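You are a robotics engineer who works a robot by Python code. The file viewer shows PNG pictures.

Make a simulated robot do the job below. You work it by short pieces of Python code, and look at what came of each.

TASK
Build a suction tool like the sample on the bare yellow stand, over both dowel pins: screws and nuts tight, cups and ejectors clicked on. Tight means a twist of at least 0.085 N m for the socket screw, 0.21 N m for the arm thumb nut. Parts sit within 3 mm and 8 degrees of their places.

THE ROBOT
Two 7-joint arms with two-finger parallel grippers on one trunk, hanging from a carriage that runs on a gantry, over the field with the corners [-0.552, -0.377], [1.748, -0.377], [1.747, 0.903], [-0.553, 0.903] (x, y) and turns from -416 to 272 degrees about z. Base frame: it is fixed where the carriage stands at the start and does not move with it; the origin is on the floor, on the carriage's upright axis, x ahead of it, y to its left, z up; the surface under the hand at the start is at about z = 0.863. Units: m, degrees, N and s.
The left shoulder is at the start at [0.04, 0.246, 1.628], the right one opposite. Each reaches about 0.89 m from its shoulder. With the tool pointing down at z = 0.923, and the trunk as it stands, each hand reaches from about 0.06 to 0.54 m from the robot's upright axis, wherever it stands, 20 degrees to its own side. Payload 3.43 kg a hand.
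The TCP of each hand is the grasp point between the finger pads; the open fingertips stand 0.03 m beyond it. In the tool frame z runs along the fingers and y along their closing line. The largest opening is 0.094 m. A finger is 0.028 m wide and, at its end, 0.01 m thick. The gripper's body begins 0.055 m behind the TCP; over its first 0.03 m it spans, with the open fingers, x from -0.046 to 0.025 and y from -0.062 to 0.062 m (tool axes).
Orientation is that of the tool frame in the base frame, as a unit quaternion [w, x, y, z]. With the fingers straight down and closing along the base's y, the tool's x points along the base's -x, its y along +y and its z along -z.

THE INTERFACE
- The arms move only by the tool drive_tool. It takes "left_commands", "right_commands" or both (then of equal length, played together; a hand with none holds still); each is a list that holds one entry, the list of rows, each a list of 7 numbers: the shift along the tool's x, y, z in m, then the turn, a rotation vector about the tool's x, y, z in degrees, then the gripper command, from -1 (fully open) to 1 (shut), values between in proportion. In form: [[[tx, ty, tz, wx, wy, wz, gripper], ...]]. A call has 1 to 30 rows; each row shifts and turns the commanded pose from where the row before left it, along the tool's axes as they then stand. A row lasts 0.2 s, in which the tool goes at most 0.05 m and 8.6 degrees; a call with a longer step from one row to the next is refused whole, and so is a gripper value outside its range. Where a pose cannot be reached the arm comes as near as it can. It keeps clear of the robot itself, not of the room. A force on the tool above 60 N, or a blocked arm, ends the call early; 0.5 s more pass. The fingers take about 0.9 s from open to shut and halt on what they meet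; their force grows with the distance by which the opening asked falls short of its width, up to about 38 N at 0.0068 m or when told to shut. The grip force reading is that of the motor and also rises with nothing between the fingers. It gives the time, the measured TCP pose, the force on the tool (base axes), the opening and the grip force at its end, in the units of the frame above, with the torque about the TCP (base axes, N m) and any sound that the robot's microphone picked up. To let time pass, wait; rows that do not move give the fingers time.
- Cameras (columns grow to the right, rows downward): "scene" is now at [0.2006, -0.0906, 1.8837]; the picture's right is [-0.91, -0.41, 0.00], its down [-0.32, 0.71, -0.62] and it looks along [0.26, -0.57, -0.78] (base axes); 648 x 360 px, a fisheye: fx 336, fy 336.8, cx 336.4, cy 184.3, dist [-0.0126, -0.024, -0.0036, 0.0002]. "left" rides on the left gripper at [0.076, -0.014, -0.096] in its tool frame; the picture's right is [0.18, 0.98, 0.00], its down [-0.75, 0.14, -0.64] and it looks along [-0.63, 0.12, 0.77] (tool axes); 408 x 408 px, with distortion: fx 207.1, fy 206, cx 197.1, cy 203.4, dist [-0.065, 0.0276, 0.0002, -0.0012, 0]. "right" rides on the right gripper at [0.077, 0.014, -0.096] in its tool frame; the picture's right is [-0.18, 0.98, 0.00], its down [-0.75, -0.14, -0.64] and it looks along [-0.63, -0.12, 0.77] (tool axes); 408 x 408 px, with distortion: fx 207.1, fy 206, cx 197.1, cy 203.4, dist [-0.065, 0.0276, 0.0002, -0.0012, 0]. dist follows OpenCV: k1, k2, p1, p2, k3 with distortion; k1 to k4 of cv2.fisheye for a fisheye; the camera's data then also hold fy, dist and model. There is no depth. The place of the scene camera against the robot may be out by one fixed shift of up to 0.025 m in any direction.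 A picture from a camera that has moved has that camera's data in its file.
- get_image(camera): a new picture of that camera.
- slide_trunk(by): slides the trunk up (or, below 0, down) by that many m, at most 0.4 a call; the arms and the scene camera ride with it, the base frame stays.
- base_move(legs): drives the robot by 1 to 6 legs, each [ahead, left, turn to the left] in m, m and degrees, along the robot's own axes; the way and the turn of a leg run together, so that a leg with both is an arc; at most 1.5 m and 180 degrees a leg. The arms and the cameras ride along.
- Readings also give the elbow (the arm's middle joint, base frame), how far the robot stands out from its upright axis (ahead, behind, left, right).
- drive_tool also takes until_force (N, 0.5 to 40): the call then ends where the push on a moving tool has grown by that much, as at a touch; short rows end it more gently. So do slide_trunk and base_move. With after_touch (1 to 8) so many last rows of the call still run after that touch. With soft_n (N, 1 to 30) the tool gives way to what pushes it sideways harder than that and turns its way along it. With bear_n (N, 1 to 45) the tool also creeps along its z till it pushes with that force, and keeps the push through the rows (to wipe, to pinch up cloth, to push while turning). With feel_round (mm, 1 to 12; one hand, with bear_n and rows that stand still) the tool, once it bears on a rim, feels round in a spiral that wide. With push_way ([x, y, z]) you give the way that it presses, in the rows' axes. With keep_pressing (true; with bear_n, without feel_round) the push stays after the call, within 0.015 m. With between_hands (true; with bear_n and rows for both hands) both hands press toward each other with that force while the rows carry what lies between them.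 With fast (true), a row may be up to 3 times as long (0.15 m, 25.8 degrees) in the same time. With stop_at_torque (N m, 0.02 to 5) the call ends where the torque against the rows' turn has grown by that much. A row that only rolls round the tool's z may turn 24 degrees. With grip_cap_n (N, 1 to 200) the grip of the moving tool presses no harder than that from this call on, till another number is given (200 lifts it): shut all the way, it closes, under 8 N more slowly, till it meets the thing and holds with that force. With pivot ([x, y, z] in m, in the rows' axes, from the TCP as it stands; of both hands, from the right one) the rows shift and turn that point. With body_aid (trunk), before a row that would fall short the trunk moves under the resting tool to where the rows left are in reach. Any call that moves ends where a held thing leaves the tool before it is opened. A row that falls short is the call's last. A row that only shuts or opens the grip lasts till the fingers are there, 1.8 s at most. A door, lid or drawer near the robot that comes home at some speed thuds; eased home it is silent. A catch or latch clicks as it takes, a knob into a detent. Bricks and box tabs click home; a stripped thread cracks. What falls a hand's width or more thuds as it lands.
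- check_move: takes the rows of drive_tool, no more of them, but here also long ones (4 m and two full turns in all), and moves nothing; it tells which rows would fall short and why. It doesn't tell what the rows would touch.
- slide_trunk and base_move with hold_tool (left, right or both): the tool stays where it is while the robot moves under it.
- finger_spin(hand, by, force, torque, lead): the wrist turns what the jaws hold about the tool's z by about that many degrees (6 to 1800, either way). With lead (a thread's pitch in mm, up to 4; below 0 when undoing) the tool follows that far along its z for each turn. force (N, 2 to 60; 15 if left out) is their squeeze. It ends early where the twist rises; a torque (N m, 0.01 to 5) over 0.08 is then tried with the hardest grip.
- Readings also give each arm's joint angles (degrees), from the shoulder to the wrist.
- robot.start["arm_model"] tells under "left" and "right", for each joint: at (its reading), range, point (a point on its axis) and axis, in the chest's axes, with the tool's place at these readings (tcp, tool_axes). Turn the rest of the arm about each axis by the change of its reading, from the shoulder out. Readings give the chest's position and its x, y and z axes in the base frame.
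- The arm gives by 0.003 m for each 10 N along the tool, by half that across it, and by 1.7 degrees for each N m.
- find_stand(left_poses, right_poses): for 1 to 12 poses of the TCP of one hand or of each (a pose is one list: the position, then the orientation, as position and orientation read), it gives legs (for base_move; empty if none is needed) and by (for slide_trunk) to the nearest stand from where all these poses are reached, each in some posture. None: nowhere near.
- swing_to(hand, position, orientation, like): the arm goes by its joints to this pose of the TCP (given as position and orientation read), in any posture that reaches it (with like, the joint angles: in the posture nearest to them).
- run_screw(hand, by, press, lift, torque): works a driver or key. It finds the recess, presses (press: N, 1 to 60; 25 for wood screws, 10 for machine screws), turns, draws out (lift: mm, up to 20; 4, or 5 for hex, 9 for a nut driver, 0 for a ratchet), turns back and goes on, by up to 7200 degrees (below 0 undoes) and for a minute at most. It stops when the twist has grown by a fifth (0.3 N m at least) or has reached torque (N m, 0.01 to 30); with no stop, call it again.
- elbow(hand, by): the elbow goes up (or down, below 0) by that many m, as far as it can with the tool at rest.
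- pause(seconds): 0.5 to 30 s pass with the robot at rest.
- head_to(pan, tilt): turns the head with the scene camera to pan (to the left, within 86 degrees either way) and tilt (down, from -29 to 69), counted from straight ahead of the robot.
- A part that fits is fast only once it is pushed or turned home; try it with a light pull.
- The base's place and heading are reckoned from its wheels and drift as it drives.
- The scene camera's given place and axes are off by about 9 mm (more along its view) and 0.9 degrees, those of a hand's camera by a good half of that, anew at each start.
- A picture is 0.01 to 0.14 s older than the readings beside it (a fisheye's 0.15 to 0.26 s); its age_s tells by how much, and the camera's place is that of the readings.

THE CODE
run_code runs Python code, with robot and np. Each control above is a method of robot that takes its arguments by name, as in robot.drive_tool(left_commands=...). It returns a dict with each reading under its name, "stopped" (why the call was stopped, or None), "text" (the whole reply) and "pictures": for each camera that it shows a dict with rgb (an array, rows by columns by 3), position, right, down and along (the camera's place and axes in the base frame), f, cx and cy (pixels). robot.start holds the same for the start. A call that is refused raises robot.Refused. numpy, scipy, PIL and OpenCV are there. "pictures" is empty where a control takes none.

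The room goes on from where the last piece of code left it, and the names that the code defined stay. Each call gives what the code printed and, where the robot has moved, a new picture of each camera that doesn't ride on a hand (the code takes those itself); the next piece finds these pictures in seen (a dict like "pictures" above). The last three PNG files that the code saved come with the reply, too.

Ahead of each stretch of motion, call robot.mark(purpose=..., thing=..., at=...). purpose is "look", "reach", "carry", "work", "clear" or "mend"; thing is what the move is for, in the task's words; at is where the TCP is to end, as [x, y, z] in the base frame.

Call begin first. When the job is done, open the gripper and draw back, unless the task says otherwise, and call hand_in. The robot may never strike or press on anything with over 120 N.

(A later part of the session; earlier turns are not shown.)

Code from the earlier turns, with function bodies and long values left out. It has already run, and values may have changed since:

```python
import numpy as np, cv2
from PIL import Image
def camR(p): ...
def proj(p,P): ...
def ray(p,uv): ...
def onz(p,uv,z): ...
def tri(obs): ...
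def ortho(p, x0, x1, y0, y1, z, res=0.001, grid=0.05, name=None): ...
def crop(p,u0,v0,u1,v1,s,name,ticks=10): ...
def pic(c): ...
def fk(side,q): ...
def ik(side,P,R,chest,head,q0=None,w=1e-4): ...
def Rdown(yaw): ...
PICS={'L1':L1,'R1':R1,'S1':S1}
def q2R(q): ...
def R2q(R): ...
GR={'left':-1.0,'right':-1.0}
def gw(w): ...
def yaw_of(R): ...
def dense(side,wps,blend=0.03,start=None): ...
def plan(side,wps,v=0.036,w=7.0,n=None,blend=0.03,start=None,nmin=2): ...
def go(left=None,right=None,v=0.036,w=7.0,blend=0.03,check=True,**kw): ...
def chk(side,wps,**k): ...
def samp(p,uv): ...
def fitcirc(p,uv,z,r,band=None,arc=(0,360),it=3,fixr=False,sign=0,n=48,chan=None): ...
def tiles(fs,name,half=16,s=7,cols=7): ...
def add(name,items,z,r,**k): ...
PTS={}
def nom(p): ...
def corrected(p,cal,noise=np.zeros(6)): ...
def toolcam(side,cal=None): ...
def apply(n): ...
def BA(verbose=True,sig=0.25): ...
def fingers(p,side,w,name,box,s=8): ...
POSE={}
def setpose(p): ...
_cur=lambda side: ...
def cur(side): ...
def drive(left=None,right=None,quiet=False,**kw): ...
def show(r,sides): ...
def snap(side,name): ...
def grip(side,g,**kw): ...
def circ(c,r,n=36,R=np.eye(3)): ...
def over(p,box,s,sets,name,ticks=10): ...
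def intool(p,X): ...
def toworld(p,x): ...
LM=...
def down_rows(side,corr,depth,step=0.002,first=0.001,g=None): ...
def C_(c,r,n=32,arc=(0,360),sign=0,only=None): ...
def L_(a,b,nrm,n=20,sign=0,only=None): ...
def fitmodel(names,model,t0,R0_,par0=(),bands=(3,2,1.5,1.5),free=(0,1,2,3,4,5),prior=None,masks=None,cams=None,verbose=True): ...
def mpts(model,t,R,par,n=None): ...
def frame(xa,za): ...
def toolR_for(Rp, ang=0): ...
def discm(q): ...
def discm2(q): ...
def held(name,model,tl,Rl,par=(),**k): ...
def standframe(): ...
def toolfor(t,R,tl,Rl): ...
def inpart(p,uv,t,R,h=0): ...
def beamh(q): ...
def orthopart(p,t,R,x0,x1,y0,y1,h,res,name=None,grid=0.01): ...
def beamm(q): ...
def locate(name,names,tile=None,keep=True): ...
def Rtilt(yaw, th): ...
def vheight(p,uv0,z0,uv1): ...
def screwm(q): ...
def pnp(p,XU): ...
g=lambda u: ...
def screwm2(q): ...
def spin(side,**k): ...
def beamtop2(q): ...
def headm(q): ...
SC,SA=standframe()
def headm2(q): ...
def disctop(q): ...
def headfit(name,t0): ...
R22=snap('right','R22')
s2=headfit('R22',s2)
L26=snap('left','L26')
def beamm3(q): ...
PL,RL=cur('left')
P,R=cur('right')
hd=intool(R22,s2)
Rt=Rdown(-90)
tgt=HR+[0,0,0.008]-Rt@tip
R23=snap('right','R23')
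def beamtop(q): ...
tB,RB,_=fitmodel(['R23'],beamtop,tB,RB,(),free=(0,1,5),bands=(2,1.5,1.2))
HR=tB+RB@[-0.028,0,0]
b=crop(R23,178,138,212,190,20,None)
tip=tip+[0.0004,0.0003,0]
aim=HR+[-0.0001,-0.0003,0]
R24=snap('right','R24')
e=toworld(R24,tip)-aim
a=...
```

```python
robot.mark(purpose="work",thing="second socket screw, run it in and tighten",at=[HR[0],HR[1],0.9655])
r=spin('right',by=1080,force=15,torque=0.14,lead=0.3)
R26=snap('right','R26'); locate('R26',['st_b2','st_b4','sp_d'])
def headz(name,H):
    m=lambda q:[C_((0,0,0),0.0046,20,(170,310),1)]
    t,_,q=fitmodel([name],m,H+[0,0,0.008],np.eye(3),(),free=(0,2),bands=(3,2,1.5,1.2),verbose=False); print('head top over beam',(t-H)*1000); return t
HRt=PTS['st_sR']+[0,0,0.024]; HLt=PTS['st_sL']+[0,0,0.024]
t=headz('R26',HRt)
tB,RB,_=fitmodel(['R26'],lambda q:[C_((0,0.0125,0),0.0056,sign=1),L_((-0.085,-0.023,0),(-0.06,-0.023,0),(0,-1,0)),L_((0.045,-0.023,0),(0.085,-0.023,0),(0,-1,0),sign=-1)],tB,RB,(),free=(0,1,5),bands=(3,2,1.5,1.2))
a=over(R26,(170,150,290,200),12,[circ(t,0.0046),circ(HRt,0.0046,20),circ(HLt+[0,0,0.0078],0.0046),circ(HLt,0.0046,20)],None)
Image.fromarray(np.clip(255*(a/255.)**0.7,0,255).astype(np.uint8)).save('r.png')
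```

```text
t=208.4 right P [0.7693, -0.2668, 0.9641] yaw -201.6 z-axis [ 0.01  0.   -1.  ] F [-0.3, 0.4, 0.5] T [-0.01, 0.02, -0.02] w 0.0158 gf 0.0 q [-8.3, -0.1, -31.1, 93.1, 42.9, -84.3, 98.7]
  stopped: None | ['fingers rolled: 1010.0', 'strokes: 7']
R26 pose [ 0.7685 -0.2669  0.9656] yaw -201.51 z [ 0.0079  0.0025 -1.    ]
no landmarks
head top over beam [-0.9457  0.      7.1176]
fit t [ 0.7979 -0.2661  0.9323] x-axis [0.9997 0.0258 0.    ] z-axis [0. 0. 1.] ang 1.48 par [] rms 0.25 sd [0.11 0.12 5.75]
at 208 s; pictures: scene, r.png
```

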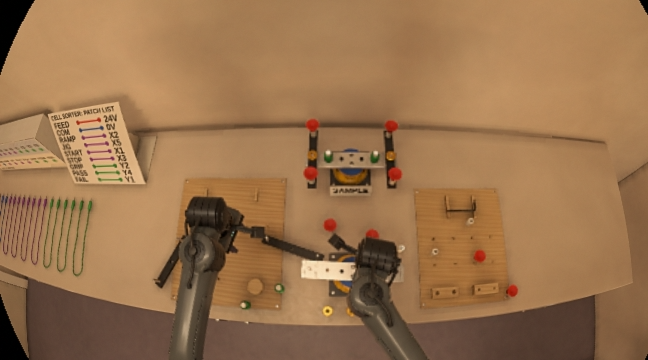

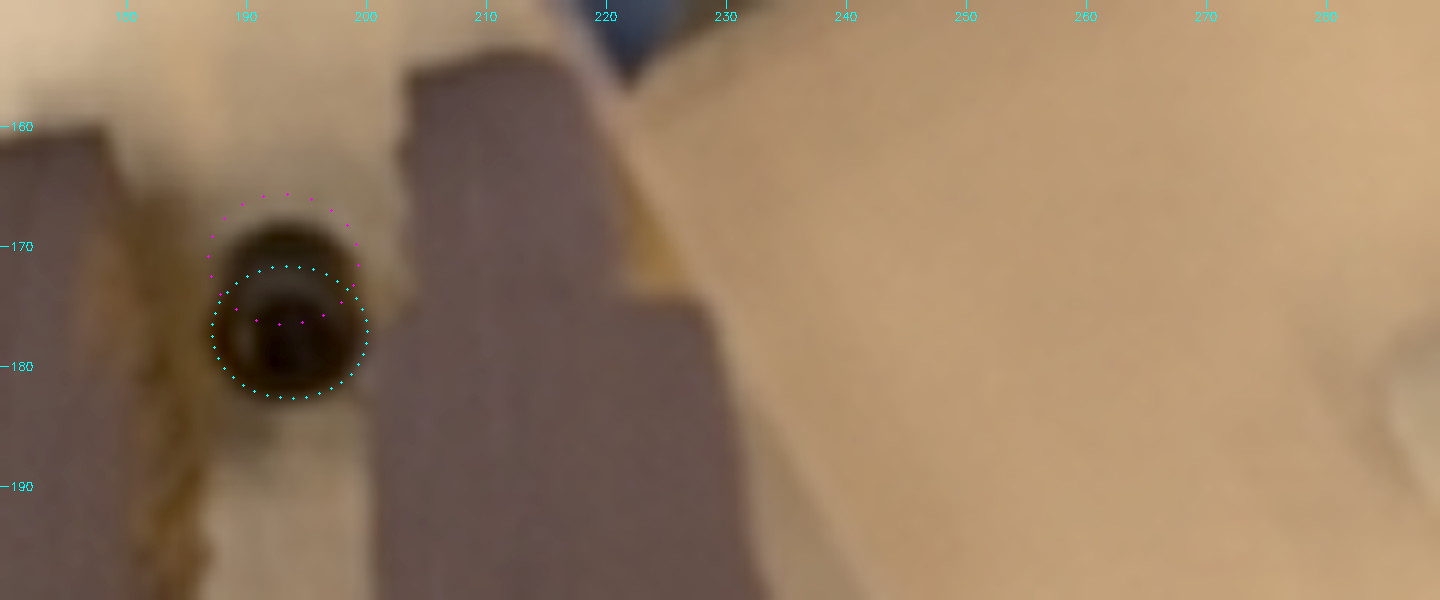

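```python
print(r['text'])
LM['cup790']=(0.0177,(-.5,1,.5),125)
locate('R26',['st_b3','st_b4','sp_c','cup790','cup900','nut1'],'t.png')
def headz(name,H):
    p=PICS[name]; d=H-p['position']; a=np.degrees(np.arctan2(d[1],d[0]))
    m=lambda q:[C_((0,0,0),0.0046,24,(a-100,a+60),1),C_((0,0,-q[0]),0.0046,14,(a+130,a+230),1)]
    t,_,q=fitmodel([name],m,H+[0,0,0.007],np.eye(3),(0.005,),free=(2,),bands=(3,2,1.5,1.2),verbose=False); print('head top over beam',(t-H)*1000,'head height',q*1000); return t
t=headz('R26',HRt)
over(R26,(60,0,340,240),5,[circ(t,0.0046),circ(HRt,0.0046,20),circ(HLt+[0,0,0.0078],0.0046),circ(HLt,0.0046,20)],'r.png');
```

```text
time_s: 208.4
left_position: [1.0894, -0.3355, 1.0003]
left_orientation: [0.001, 0.166, 0.986, 0.001]
left_wrist_force: [-0.4, -0.1, -0.5]
left_mean force: [0.01, -0.16, -0.18]
left_torque: [0.01, -0.01, -0.01]
left_grip_width: 0.045
left_finger_force: 0.0
left_joint angles: [-6.2, 0.8, -4.7, 97.6, 4.2, -91.4, 72.3]
left_elbow: [1.1166, 0.0273, 1.2129]
right_position: [0.7693, -0.2668, 0.9641]
right_orientation: [-0.001, 0.982, -0.187, 0.005]
right_wrist_force: [-0.3, 0.4, 0.5]
right_mean force: [0.44, 0.56, -0.67]
right_torque: [-0.01, 0.02, -0.02]
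right_grip_width: 0.0158
right_finger_force: 0.0
right_joint angles: [-8.3, -0.1, -31.1, 93.1, 42.9, -84.3, 98.7]
right_elbow: [0.643, 0.048, 1.2123]
trunk travel left (down, up): [-0.706, 0.075]
robot x, y, heading: [0.8702, 0.061, -90.8]
stands out: [0.449, 0.094, 0.305, 0.313]
chest position: [0.8711, 0.0633, 1.5523]
chest axes: [[-0.0154, -0.9999, 0.0], [0.9999, -0.0154, 0.0], [0.0, 0.0, 1.0]]
head pan, tilt: [-0.1, 68.7]
fingers rolled: 1010.0
strokes: 7
R26 located [ 0.7694 -0.2672  0.965 ] z [ 0.008   0.0002 -1.    ] yaw -201.51 with ['st_b3', 'sp_c', 'cup790', 'nut1'] res 0.27 shift [ 0.8 -0.  -0.5]
head top over beam [0.     0.     6.9254] head height [5.8064]
at 208 s; pictures: t.png, r.png
```

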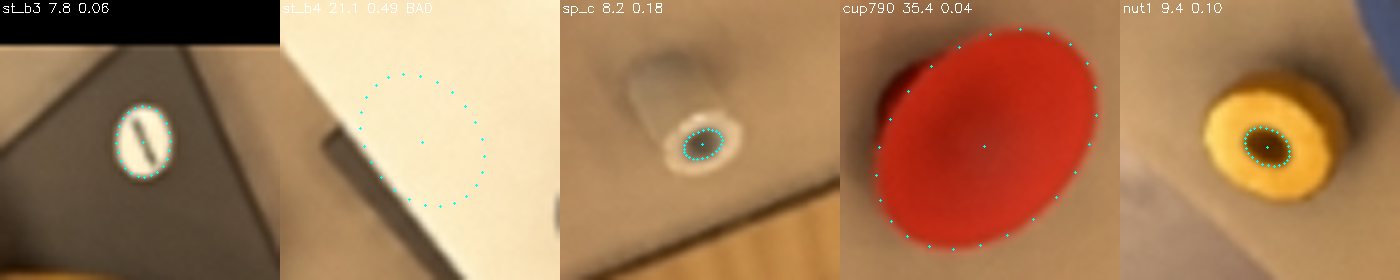

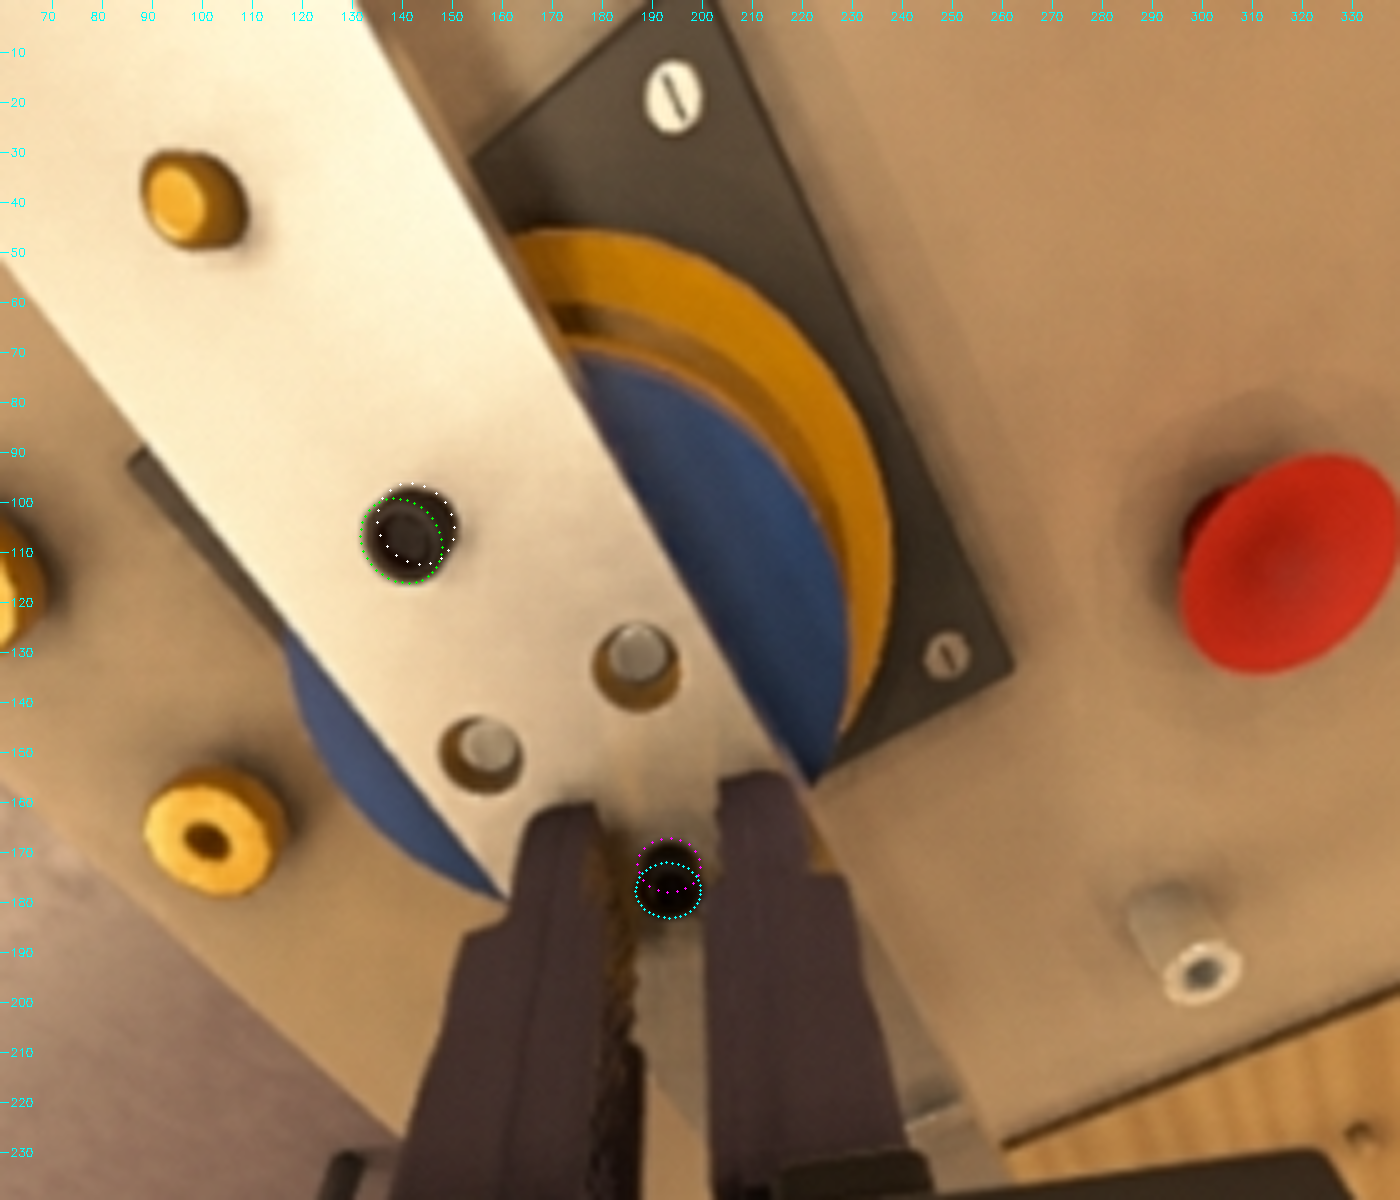

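```python
r=spin('right',by=720,force=15,torque=0.14,lead=0.1)
print([l for l in r['text'].split('\n')][-6:])
R27=snap('right','R27'); locate('R27',['st_b1','st_b2','st_b3','st_b4','sp_c','sp_d','cup790','nut1'],'t.png',keep=False)
t=headz('R27',HRt)
over(R27,(60,0,340,240),5,[circ(t,0.0046),circ(HRt,0.0046,20),circ(HLt+[0,0,0.0078],0.0046),circ(HLt,0.0046,20)],'r.png');
```

```text
t=262.0 right P [0.7681, -0.2645, 0.9634] yaw -220.1 z-axis [ 0.011 -0.01  -1.   ] F [-0.3, -0.2, 0.5] T [-0.04, 0.01, 0.01] w 0.0161 gf 0.1 q [-9.3, 0.7, -30.5, 94.2, 37.2, -83.7, 122.4]
  stopped: it turns too hard, or the strokes slip, at about 0.12 N m | ['fingers rolled: 540.0', 'strokes: 6', 'stopped: it turns too hard, or the strokes slip, at about 0.12 N m']
['chest position: [0.8711, 0.0633, 1.5522]', 'chest axes: [[-0.0154, -0.9999, 0.0], [0.9999, -0.0154, 0.0], [0.0, 0.0, 1.0]]', 'head pan, tilt: [-0.1, 68.7]', 'fingers rolled: 540.0', 'strokes: 6', 'stopped: it turns too hard, or the strokes slip, at about 0.12 N m']
R27 pose [ 0.7697 -0.2666  0.964 ] yaw -219.95 z [ 0.0123 -0.0109 -0.9999]
R27 located [ 0.7694 -0.2658  0.9641] z [ 0.0111 -0.0124 -0.9999] yaw -220.06 with ['st_b1', 'st_b3', 'sp_c', 'sp_d', 'cup790', 'nut1'] res 0.27 shift [-0.3  0.8  0.1]
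head top over beam [0.     0.     5.5976] head height [5.4625]
at 262 s; pictures: scene, t.png, r.png
```

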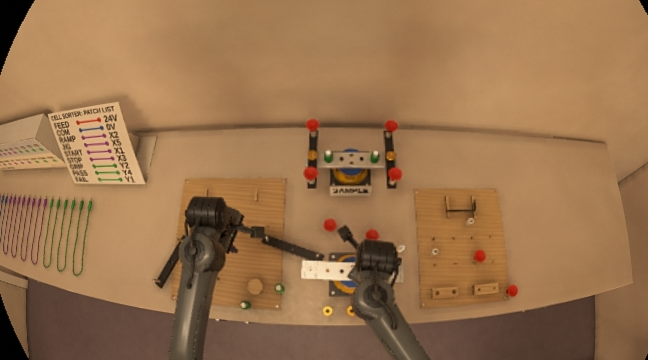

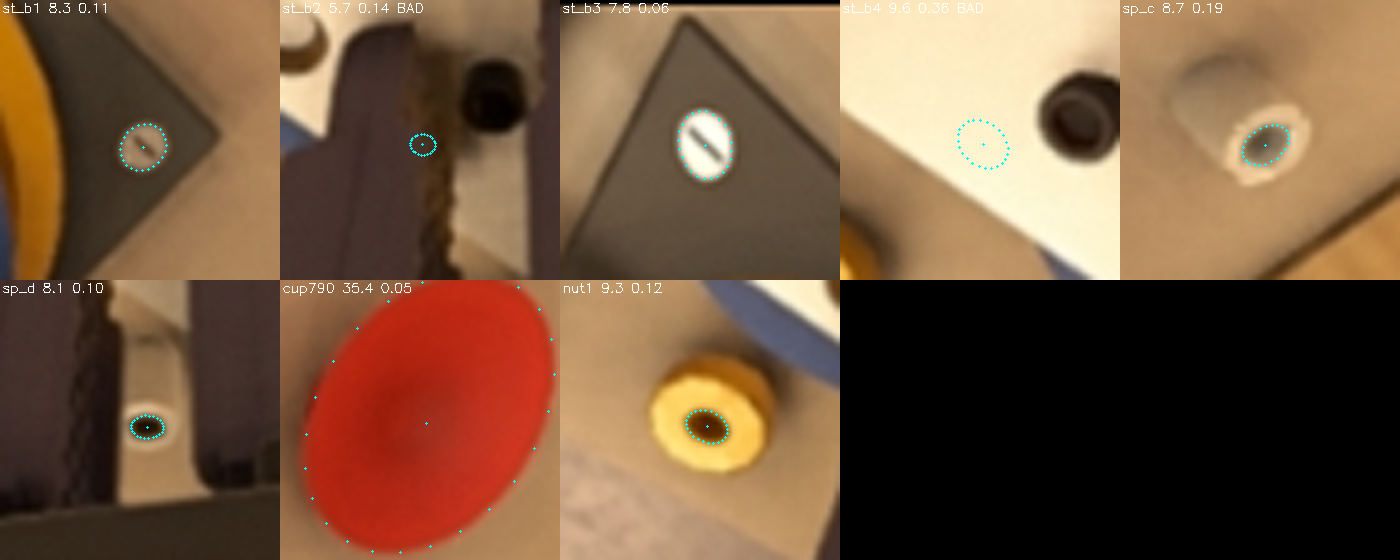

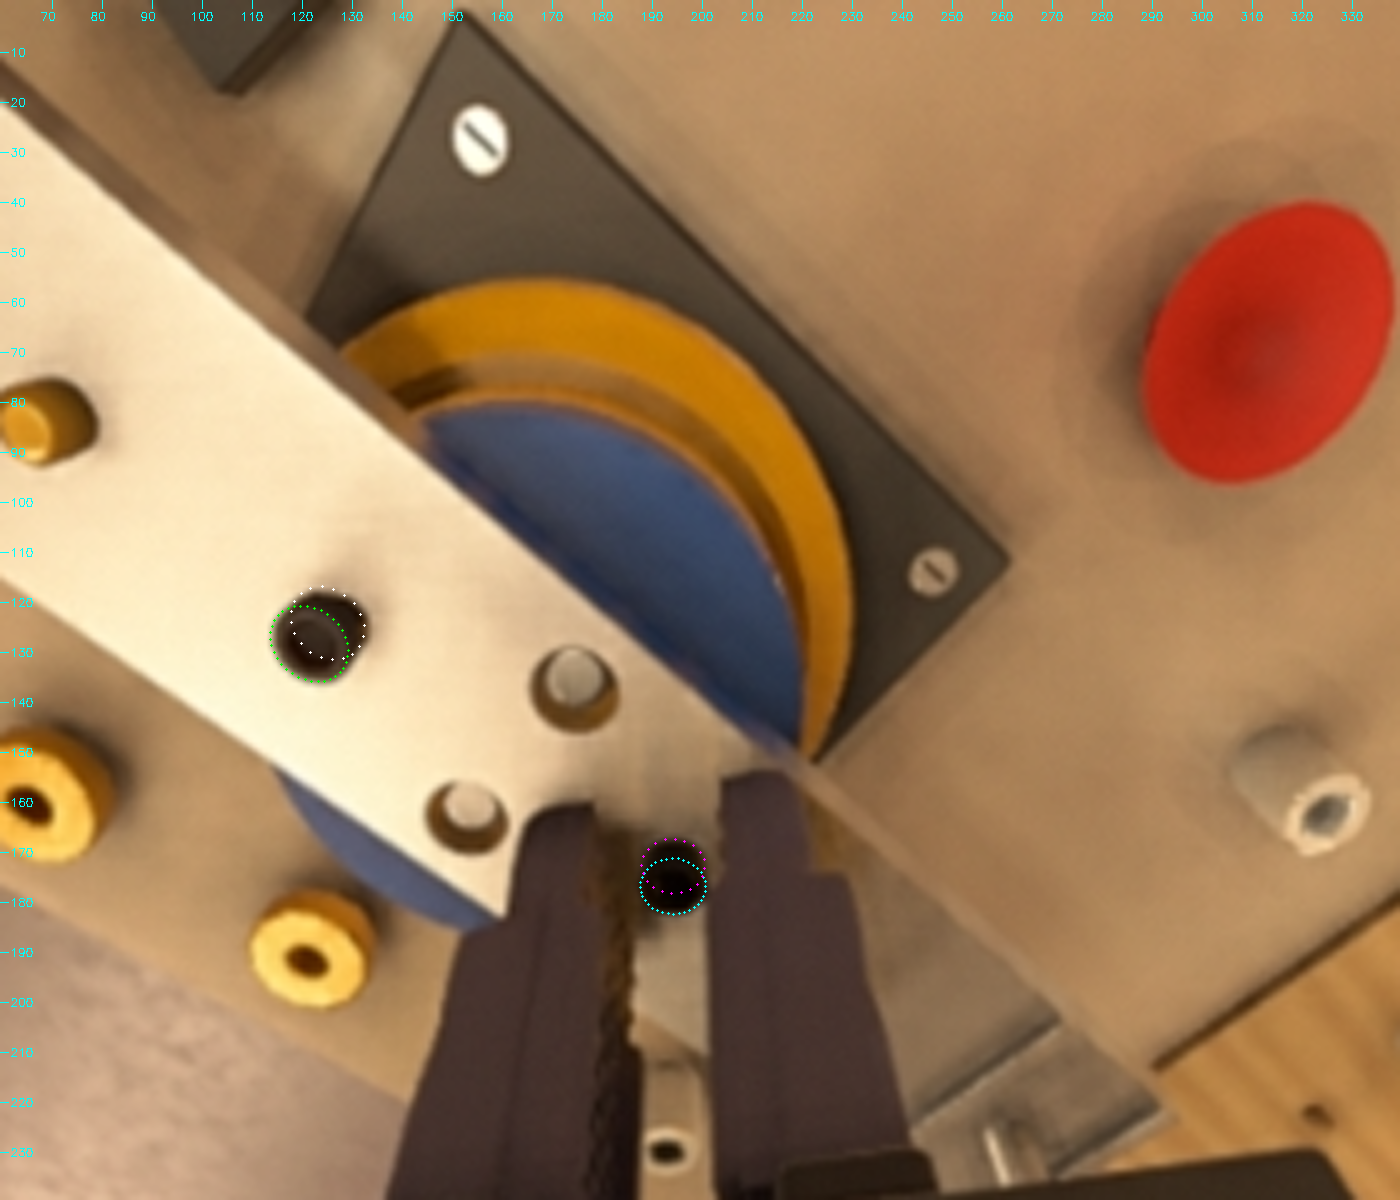

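```python
def tq(side,n=6):
    T=[];F=[]
    for i in range(n):
        r=drive(**{side:[[0,0,0,0,0,0,GR[side]]]},quiet=True); T.append(r[side+'_torque']); F.append(r[side+'_wrist_force'])
    print('torque',np.mean(T,0),'each z',[t[2] for t in T],'force',np.mean(F,0))
robot.mark(purpose="work",thing="second socket screw, prove it tight",at=[HRt[0],HRt[1],0.9658])
go(right=[((HRt[0],HRt[1],0.9658),Rdown(-170))],w=8)
R28=snap('right','R28'); locate('R28',['st_b1','st_b3','st_b4','sp_c','cup790','nut1'],keep=False)
print('head in tool',intool(R28,HRt+[0,0,0.0056])*1000)
```

```text
t=264.1 right P [0.7695, -0.2667, 0.9666] yaw -169.8 z-axis [-0.     0.002 -1.   ] F [0.4, 0.0, 0.8] T [-0.01, 0.02, -0.02] w 0.0161 gf 0.1 q [-9.1, 3.8, -29.1, 95.7, 14.8, -85.9, 93.5]
R28 pose [ 0.7696 -0.2677  0.9657] yaw -169.88 z [-0.0014  0.0028 -1.    ]
R28 located [ 0.7697 -0.2675  0.9665] z [-0.0016  0.0017 -1.    ] yaw -170.04 with ['st_b1', 'st_b3', 'st_b4', 'cup790', 'nut1'] res 0.31 shift [0.1 0.1 0.8]
head in tool [ 0.782  -0.7414 28.555 ]
at 264 s; pictures: scene
```

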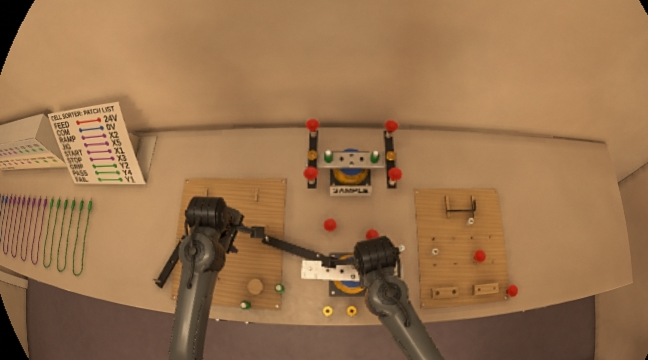

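```python
g_=GR['right']
r=drive(right=[[0.0007,-0.0007,0.0005,0,0,0,g_]]+[[0,0,0.0007,0,0,0,g_]]*6,until_force=2.5)
R29=snap('right','R29'); locate('R29',['st_b1','st_b3','st_b4','sp_c','cup790','nut1'],keep=False)
print('head in tool',intool(R29,HRt+[0,0,0.0056])*1000,'beam top in tool',intool(R29,HRt)*1000)
tq('right',4)
```

```text
t=265.7 right P [0.771, -0.2665, 0.9647] yaw -169.9 z-axis [-0.     0.002 -1.   ] F [0.4, 0.2, -1.4] T [-0.02, -0.02, 0.02] w 0.0161 gf 0.0 q [-9.2, 3.7, -29.2, 95.4, 14.9, -85.5, 93.6]
  stopped: stopped in row 6 (right hand): the force on the tool changed by as much as was asked; the commanded pose now lies on the row's line, as far along as the tool got | ["stopped in row 6 (right hand): the force on the tool changed by as much as was asked; the commanded pose now lies on the row's line, as far along as the tool got"]
R29 pose [ 0.7711 -0.2666  0.9644] yaw -170.02 z [-0.0001  0.0032 -1.    ]
R29 located [ 0.7712 -0.2666  0.964 ] z [-0.0001  0.002  -1.    ] yaw -170.00 with ['st_b3', 'st_b4', 'cup790', 'nut1'] res 0.33 shift [ 0.1  0.1 -0.4]
head in tool [-0.8525 -0.1752 26.0709] beam top in tool [-0.8537 -0.1643 31.6709]
torque [ 0.005   0.0125 -0.0075] each z [0.01, 0.01, -0.04, -0.01] force [0.05  0.425 0.4  ]
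at 267 s; pictures: scene
```

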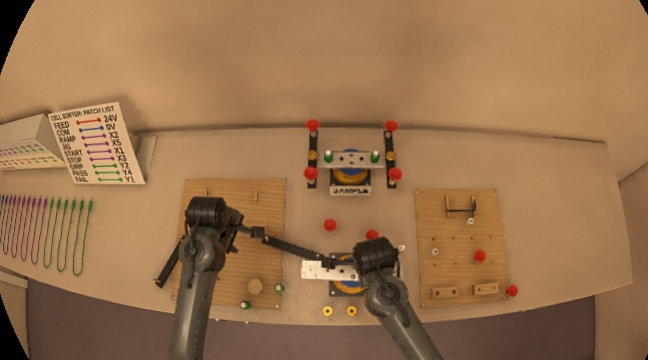

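```python
drive(right=[[-0.0004,0,-0.001,0,0,0,g_],[0,0,0,0,0,0,1.0]])
tq('right',3)
r=drive(right=[[0,0,0,0,0,4,1.0]]*12,stop_at_torque=0.12)
tq('right',5)
```

```text
t=267.8 right P [0.7692, -0.2662, 0.965] yaw -169.9 z-axis [-0.     0.002 -1.   ] F [0.4, 0.6, 0.0] T [-0.04, 0.04, 0.01] w 0.0083 gf 38.0 q [-9.1, 3.8, -29.3, 95.5, 15.0, -85.7, 93.6]
torque [-0.0333 -0.0133 -0.0067] each z [-0.02, 0.0, 0.0] force [ 0.2333  0.7333 -0.2667]
t=269.8 right P [0.7691, -0.2664, 0.965] yaw -177.8 z-axis [ 0.002  0.002 -1.   ] F [-0.1, 0.2, 0.0] T [0.03, 0.03, -0.04] w 0.0087 gf 38.2 q [-9.1, 3.4, -29.7, 95.3, 19.0, -85.5, 97.8]
  stopped: stopped in row 3 (right hand): the torque grew by the amount asked; the commanded pose is now the measured one | ['stopped in row 3 (right hand): the torque grew by the amount asked; the commanded pose is now the measured one']
torque [-0.004 -0.026 -0.012] each z [-0.03, -0.02, 0.0, 0.03, -0.04] force [ 0.08 -0.16 -0.06]
at 271 s; pictures: scene
```

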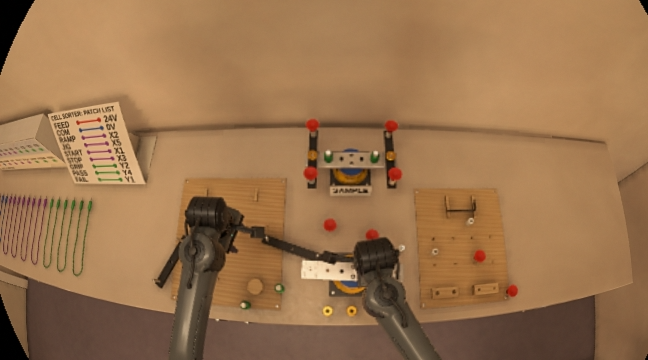

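```python
r=drive(right=[[0,0,0,0,0,4,1.0]]*8,stop_at_torque=0.16)
R30=snap('right','R30')
a=crop(R30,165,150,225,200,14,None); Image.fromarray(np.clip(255*(a/255.)**0.6,0,255).astype(np.uint8)).save('r.png')
```

```text
t=272.5 right P [0.7693, -0.2665, 0.965] yaw -185.8 z-axis [ 0.002  0.002 -1.   ] F [-0.1, 1.0, 0.7] T [-0.02, -0.01, -0.07] w 0.0088 gf 37.9 q [-9.0, 3.0, -30.3, 95.0, 23.3, -85.4, 102.1]
  stopped: stopped in row 3 (right hand): the torque grew by the amount asked; the commanded pose is now the measured one | ['stopped in row 3 (right hand): the torque grew by the amount asked; the commanded pose is now the measured one']
R30 pose [ 0.7718 -0.2664  0.9651] yaw -185.91 z [ 0.0027  0.0015 -1.    ]
at 273 s; pictures: scene, r.png
```

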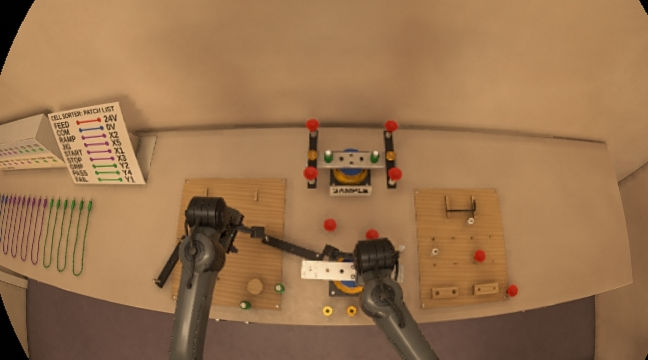

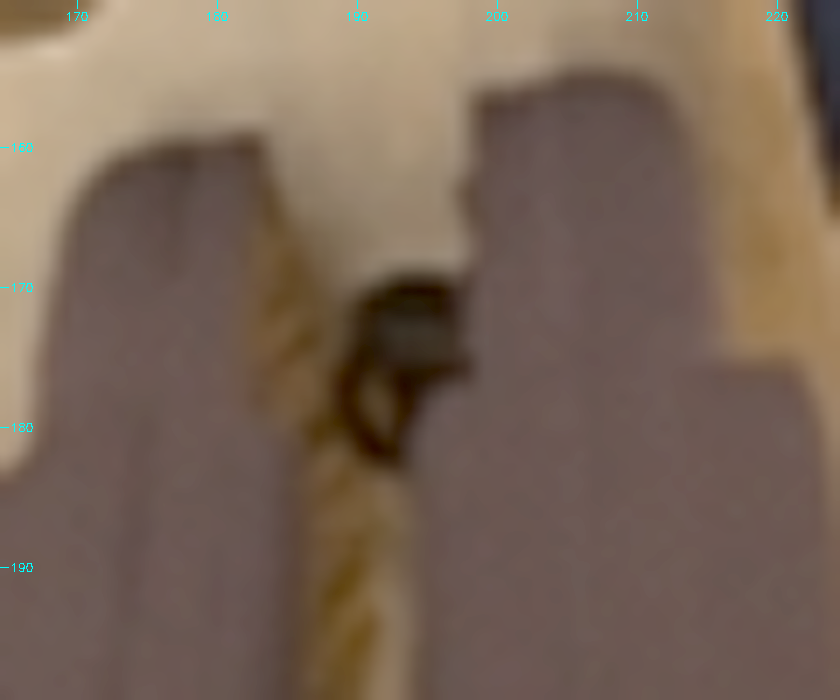

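```python
P,R=cur('right')
robot.mark(purpose="reach",thing="first socket screw",at=[HLt[0],HLt[1],0.9665])
grip('right',gw(0.019),quiet=True); POSE['right']=(np.array([HRt[0],HRt[1],0.965]),R)
go(right=[((HRt[0],HRt[1],0.979),Rdown(-175)),((HLt[0],HLt[1],0.979),Rdown(-110)),((HLt[0],HLt[1],0.9675),Rdown(-100))],blend=0.004,w=8,v=0.012)
R31=snap('right','R31'); locate('R31',['st_b2','st_b4','sp_c','sp_d','nut1'],keep=False)
t=headz('R31',HLt); print('head in tool',intool(R31,t)*1000)
tB,RB,_=fitmodel(['R31'],lambda q:[C_((0,0.0125,0),0.0056,sign=1),L_((-0.085,-0.023,0),(-0.05,-0.023,0),(0,-1,0)),L_((0.06,-0.023,0),(0.085,-0.023,0),(0,-1,0),sign=-1),L_((-0.085,0.023,0),(0.085,0.023,0),(0,1,0),40,sign=-1)],SC+[0,0,0.024],np.eye(3),(),free=(0,1,5),bands=(4,3,2,1.5,1.2))
over(R31,(20,100,360,240),4.5,[circ(t,0.0046),circ(HLt,0.0046,20)]+[tB+np.linspace([-0.13,s,0],[0.13,s,0],60)@RB.T for s in (0.023,-0.023)],'r.png',20);
```

```text
t=276.2 right P [0.8268, -0.2673, 0.968] yaw -99.5 z-axis [-0.003  0.003 -1.   ] F [-0.5, 0.2, 0.3] T [-0.01, -0.02, -0.02] w 0.0188 gf 0.1 q [-3.8, 3.5, -33.4, 91.4, -12.4, -86.3, 54.6]
R31 pose [ 0.8271 -0.2674  0.9668] yaw -99.47 z [-0.0003  0.0031 -1.    ]
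R31 located [ 0.8266 -0.2673  0.9672] z [-0.0006  0.003  -1.    ] yaw -99.54 with ['st_b2', 'st_b4', 'sp_d', 'nut1'] res 0.13 shift [-0.3  0.   0.4]
head top over beam [0.     0.     7.7542] head height [5.8452]
head in tool [ 0.6097 -0.3819 27.1872]
fit t [ 0.7975 -0.2662  0.9323] x-axis [ 0.9991 -0.0417  0.    ] z-axis [0. 0. 1.] ang -2.39 par [] rms 0.20 sd [0.08 0.04 0.76]
at 276 s; pictures: scene, r.png
```

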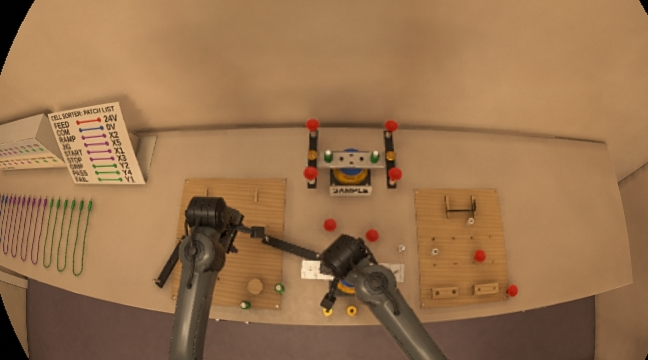

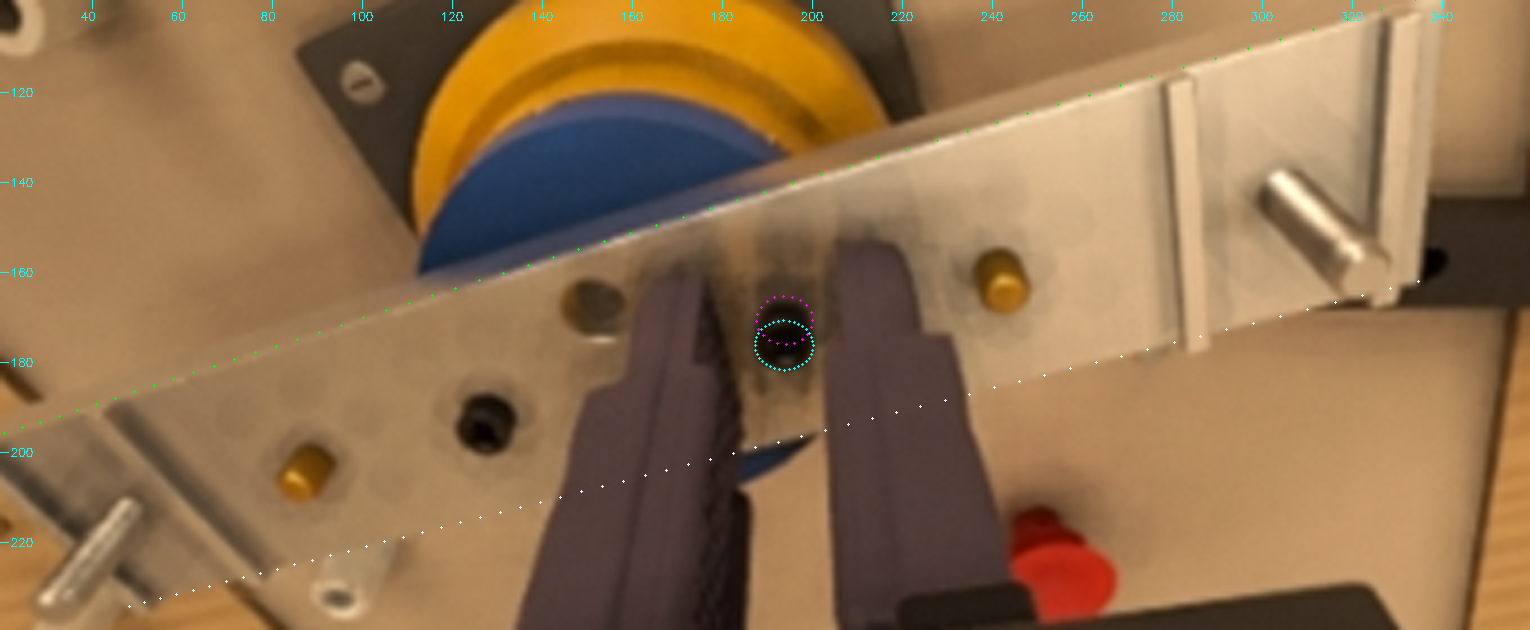

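```python
for n in ('R26','R27'):
    print(n); fitmodel([n],lambda q:[C_((0,0.0125,0),0.0056,sign=1),C_((0,-0.0125,0),0.0056,sign=1),L_((0.0,0.023,0),(0.085,0.023,0),(0,1,0),30,sign=-1),L_((0.03,-0.023,0),(0.085,-0.023,0),(0,-1,0),30,sign=-1)],tB,RB,(),free=(0,1,5),bands=(4,3,2,1.5,1.2))
P,R=cur('right'); L27=snap('left','L27')
G=SC+[0.115,0,0.0]
robot.mark(purpose="mend",thing="beam askew: hold it square (left hand), ease the second screw (right hand)",at=[HRt[0],HRt[1],0.9655])
go(right=[((HLt[0],HLt[1],0.980),Rdown(-102)),((HRt[0],HRt[1],0.980),Rdown(-122)),((HRt[0],HRt[1],0.969),Rdown(-125))],
   left=[((1.0,-0.29,1.01),Rdown(-120)),((G[0]+0.01,G[1]-0.002,1.0),Rdown(-175),gw(0.066)),((G[0],G[1]-0.002,0.975),Rdown(-180))],blend=0.006,w=8)
R32=snap('right','R32'); locate('R32',['st_b2','st_b4','sp_c','sp_d','nut1'],keep=False); L28=snap('left','L28')
print('head in tool',intool(R32,HRt+[0,0,0.0056])*1000)
over(L28,(0,0,408,300),3.5,[tB+np.linspace([-0.13,s,0],[0.13,s,0],60)@RB.T for s in (0.023,-0.023)]+[circ(PTS[k],0.004,16) for k in ('st_b3','st_b4','nut2','armA_h')],'l.png',20);
```

```text
R26
fit t [ 0.798  -0.2666  0.9323] x-axis [ 0.9989 -0.0472  0.    ] z-axis [0. 0. 1.] ang -2.70 par [] rms 0.41 sd [0.07 0.06 1.93]
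R27
fit t [ 0.7974 -0.2666  0.9323] x-axis [ 0.9993 -0.0362  0.    ] z-axis [0. 0. 1.] ang -2.07 par [] rms 0.43 sd [0.07 0.06 1.06]
L27 pose [ 1.09   -0.3356  0.9994] yaw -19.17 z [ 0.0029  0.0013 -1.    ]
t=281.3 left P [0.9122, -0.2678, 0.9757] yaw -180.0 z-axis [ 0.     0.002 -1.   ] F [-0.4, 0.4, -0.2] T [-0.04, -0.02, 0.0] w 0.0691 gf 0.0 q [0.0, 3.5, -27.7, 89.1, -52.5, -86.1, -8.9]
t=281.3 right P [0.7699, -0.2665, 0.9688] yaw -125.3 z-axis [ 0.004 -0.003 -1.   ] F [-0.1, 0.2, 0.2] T [0.03, 0.02, 0.0] w 0.0188 gf 0.1 q [-9.4, 4.9, -26.5, 96.9, -2.7, -86.0, 63.9]
R32 pose [ 0.7716 -0.2658  0.9699] yaw -125.09 z [ 0.003  -0.0025 -1.    ]
R32 located [ 0.7711 -0.2664  0.9693] z [ 0.003 -0.003 -1.   ] yaw -125.10 with ['st_b2', 'st_b4', 'sp_d', 'nut1'] res 0.21 shift [-0.5 -0.6 -0.6]
L28 pose [ 0.913  -0.268   0.9748] yaw -180.00 z [ 0.0008  0.0011 -1.    ]
head in tool [-0.546  -0.7022 31.3125]
at 281 s; pictures: scene, l.png
```

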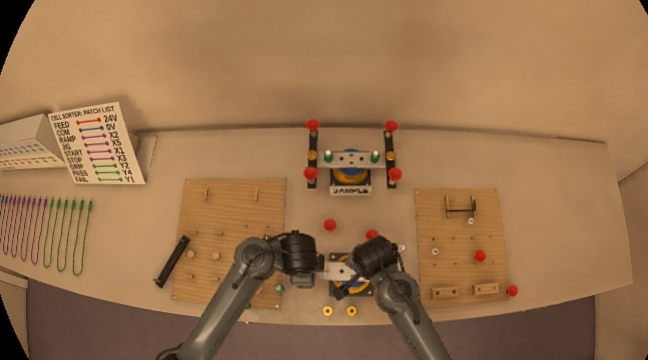

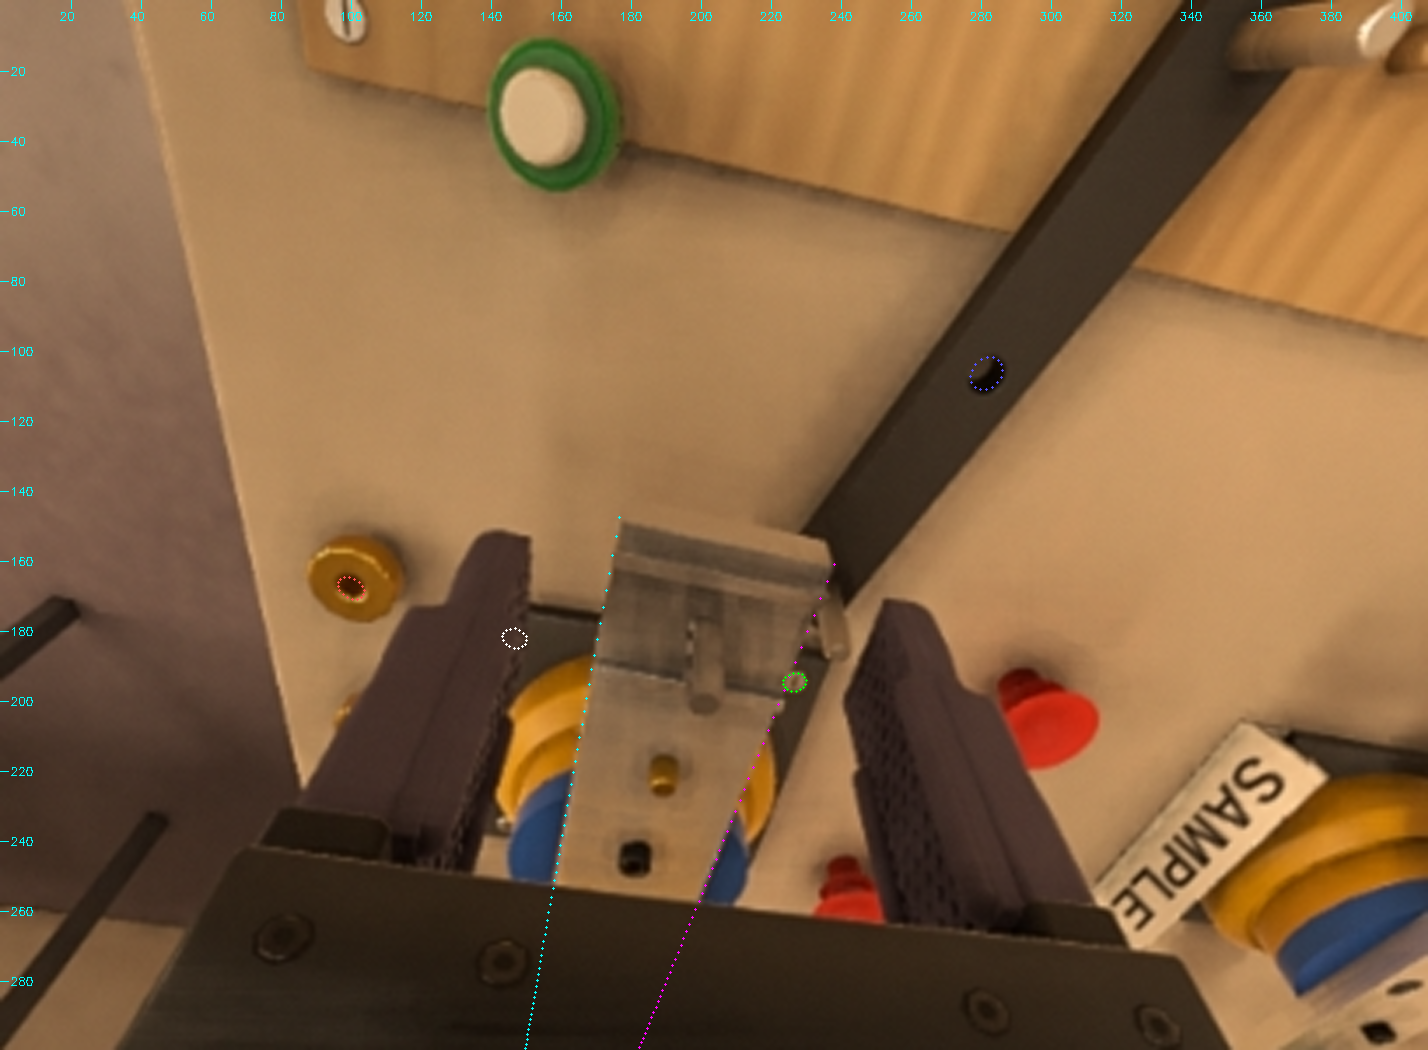

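```python
LM.update(nut2=(0.0046,1),armA_h=(0.0044,1))
locate('L28',['nut2','armA_h','cup900'],keep=False)
go(right=[((HRt[0],HRt[1],0.9652),Rdown(-125))],left=[((G[0],G[1],0.9545),Rdown(-180+SA))],v=0.01)
R33=snap('right','R33'); locate('R33',['st_b2','st_b4','sp_d','nut1'],keep=False); print('beam top in right tool',intool(R33,HRt)*1000)
L29=snap('left','L29'); locate('L29',['nut2','armA_h','cup900'],keep=False); print('left off',(L29['TP']-G)*1000)
print(robot.check_move(right_commands=[[[0,0,0,0,0,-20,1]]*3+[[0,0,0,0,0,20,1]]*5])['text'])
```

```text
L28 located [ 0.9132 -0.268   0.975 ] z [ 0.0008  0.001  -1.    ] yaw -179.99 with ['armA_h', 'cup900'] res 0.03 shift [0.2 0.1 0.1]
t=282.5 left P [0.9128, -0.2663, 0.9552] yaw -179.9 z-axis [ 0.002  0.002 -1.   ] F [0.6, 0.3, 0.2] T [-0.03, 0.01, -0.02] w 0.066 gf 0.0 q [2.9, 6.5, -32.8, 85.4, -51.3, -81.1, -5.4]
t=282.5 right P [0.7694, -0.2661, 0.9653] yaw -125.3 z-axis [ 0.004 -0.003 -1.   ] F [0.4, -1.4, -0.2] T [0.02, 0.0, -0.05] w 0.0188 gf 0.1 q [-9.4, 4.9, -26.3, 96.2, -2.7, -85.4, 63.7]
R33 pose [ 0.7708 -0.2675  0.9652] yaw -125.13 z [ 0.0044 -0.0024 -1.    ]
R33 located [ 0.7698 -0.2665  0.9657] z [ 0.0037 -0.0018 -1.    ] yaw -125.15 with ['st_b2', 'st_b4', 'sp_d', 'nut1'] res 0.24 shift [-0.9  0.9  0.5]
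beam top in right tool [ 0.2305  0.3343 33.3085]
L29 pose [ 0.9137 -0.2665  0.9546] yaw -179.90 z [ 0.0016  0.0024 -1.    ]
L29 located [ 0.9132 -0.2664  0.9551] z [ 0.0012  0.0022 -1.    ] yaw -179.93 with ['armA_h', 'cup900'] res 0.06 shift [-0.4  0.1  0.4]
left off [-0.1571  0.165  46.7978]
every row is in reach
at 283 s; pictures: scene
```

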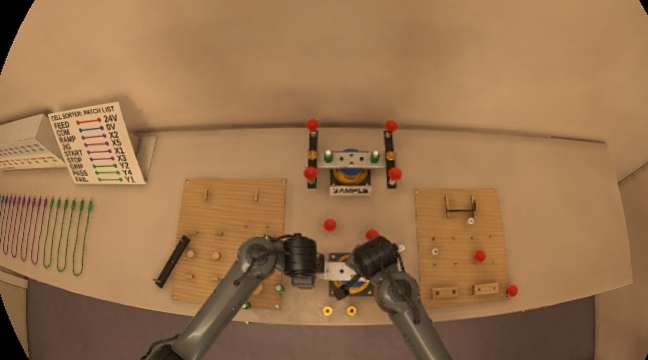

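```python
robot.mark(purpose="mend",thing="ease the second screw",at=[HRt[0],HRt[1],0.9652])
drive(right=[[0,0,0.0004,0,0,0,GR['right']],[0,0,0,0,0,0,1.0]],quiet=True)
r=drive(right=[[0,0,0,0,0,-a,1.0] for a in (4,8,12,14,14,8)])
robot.mark(purpose="mend",thing="hold the beam square",at=list(map(float,L29['TP'])))
drive(left=[[0,0,0,0,0,0,gw(0.055)],[0,0,0,0,0,0,gw(0.05)],[0,0,0,0,0,0,1.0]],grip_cap_n=25)
R34=snap('right','R34'); locate('R34',['st_b2','st_b4','sp_d','nut1'],keep=False); L30=snap('left','L30')
def beamR(q): return [C_((0,0.0125,0),0.0056,sign=1),L_((-0.085,-0.023,0),(-0.06,-0.023,0),(0,-1,0)),L_((-0.085,0.023,0),(0.085,0.023,0),(0,1,0),40,sign=-1)]
tB,RB,_=fitmodel(['R34'],beamR,SC+[0,0,0.024],np.eye(3),(),free=(0,1,5),bands=(4,3,2,1.5,1.2)); print('beam - stand',(tB-SC)*1000)
over(R34,(20,60,360,240),4.5,[tB+np.linspace([-0.13,s,0],[0.13,s,0],60)@RB.T for s in (0.023,-0.023)]+mpts(beamR,tB,RB,())[:1],'r.png',20);
```

```text
t=285.0 right P [0.7702, -0.2657, 0.9642] yaw -64.8 z-axis [ 0.  0. -1.] F [-1.0, -0.4, -1.1] T [-0.01, -0.08, -0.01] w 0.0082 gf 38.0 q [-7.1, 5.6, -22.6, 94.4, -30.8, -85.2, 27.9]
t=286.5 left P [0.9129, -0.2664, 0.9554] yaw -180.0 z-axis [ 0.004  0.002 -1.   ] F [0.6, 0.3, 0.3] T [-0.03, 0.06, -0.04] w 0.046 gf 22.9 q [2.9, 6.5, -32.8, 85.4, -51.3, -81.1, -5.5]
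R34 pose [ 0.7703 -0.2663  0.9647] yaw -65.12 z [ 0.0015  0.0017 -1.    ]
R34 located [ 0.7701 -0.2659  0.9652] z [ 0.0015  0.0019 -1.    ] yaw -65.12 with ['st_b2', 'st_b4', 'nut1'] res 0.18 shift [-0.2  0.4  0.5]
L30 pose [ 0.9138 -0.2667  0.9548] yaw -180.01 z [ 0.0012  0.0022 -1.    ]
fit t [ 0.7971 -0.2656  0.9323] x-axis [ 0.9999 -0.0107  0.    ] z-axis [0. 0. 1.] ang -0.61 par [] rms 0.19 sd [0.07 0.04 1.06]
beam - stand [-1.2241  0.9706 24.    ]
at 287 s; pictures: scene, r.png
```

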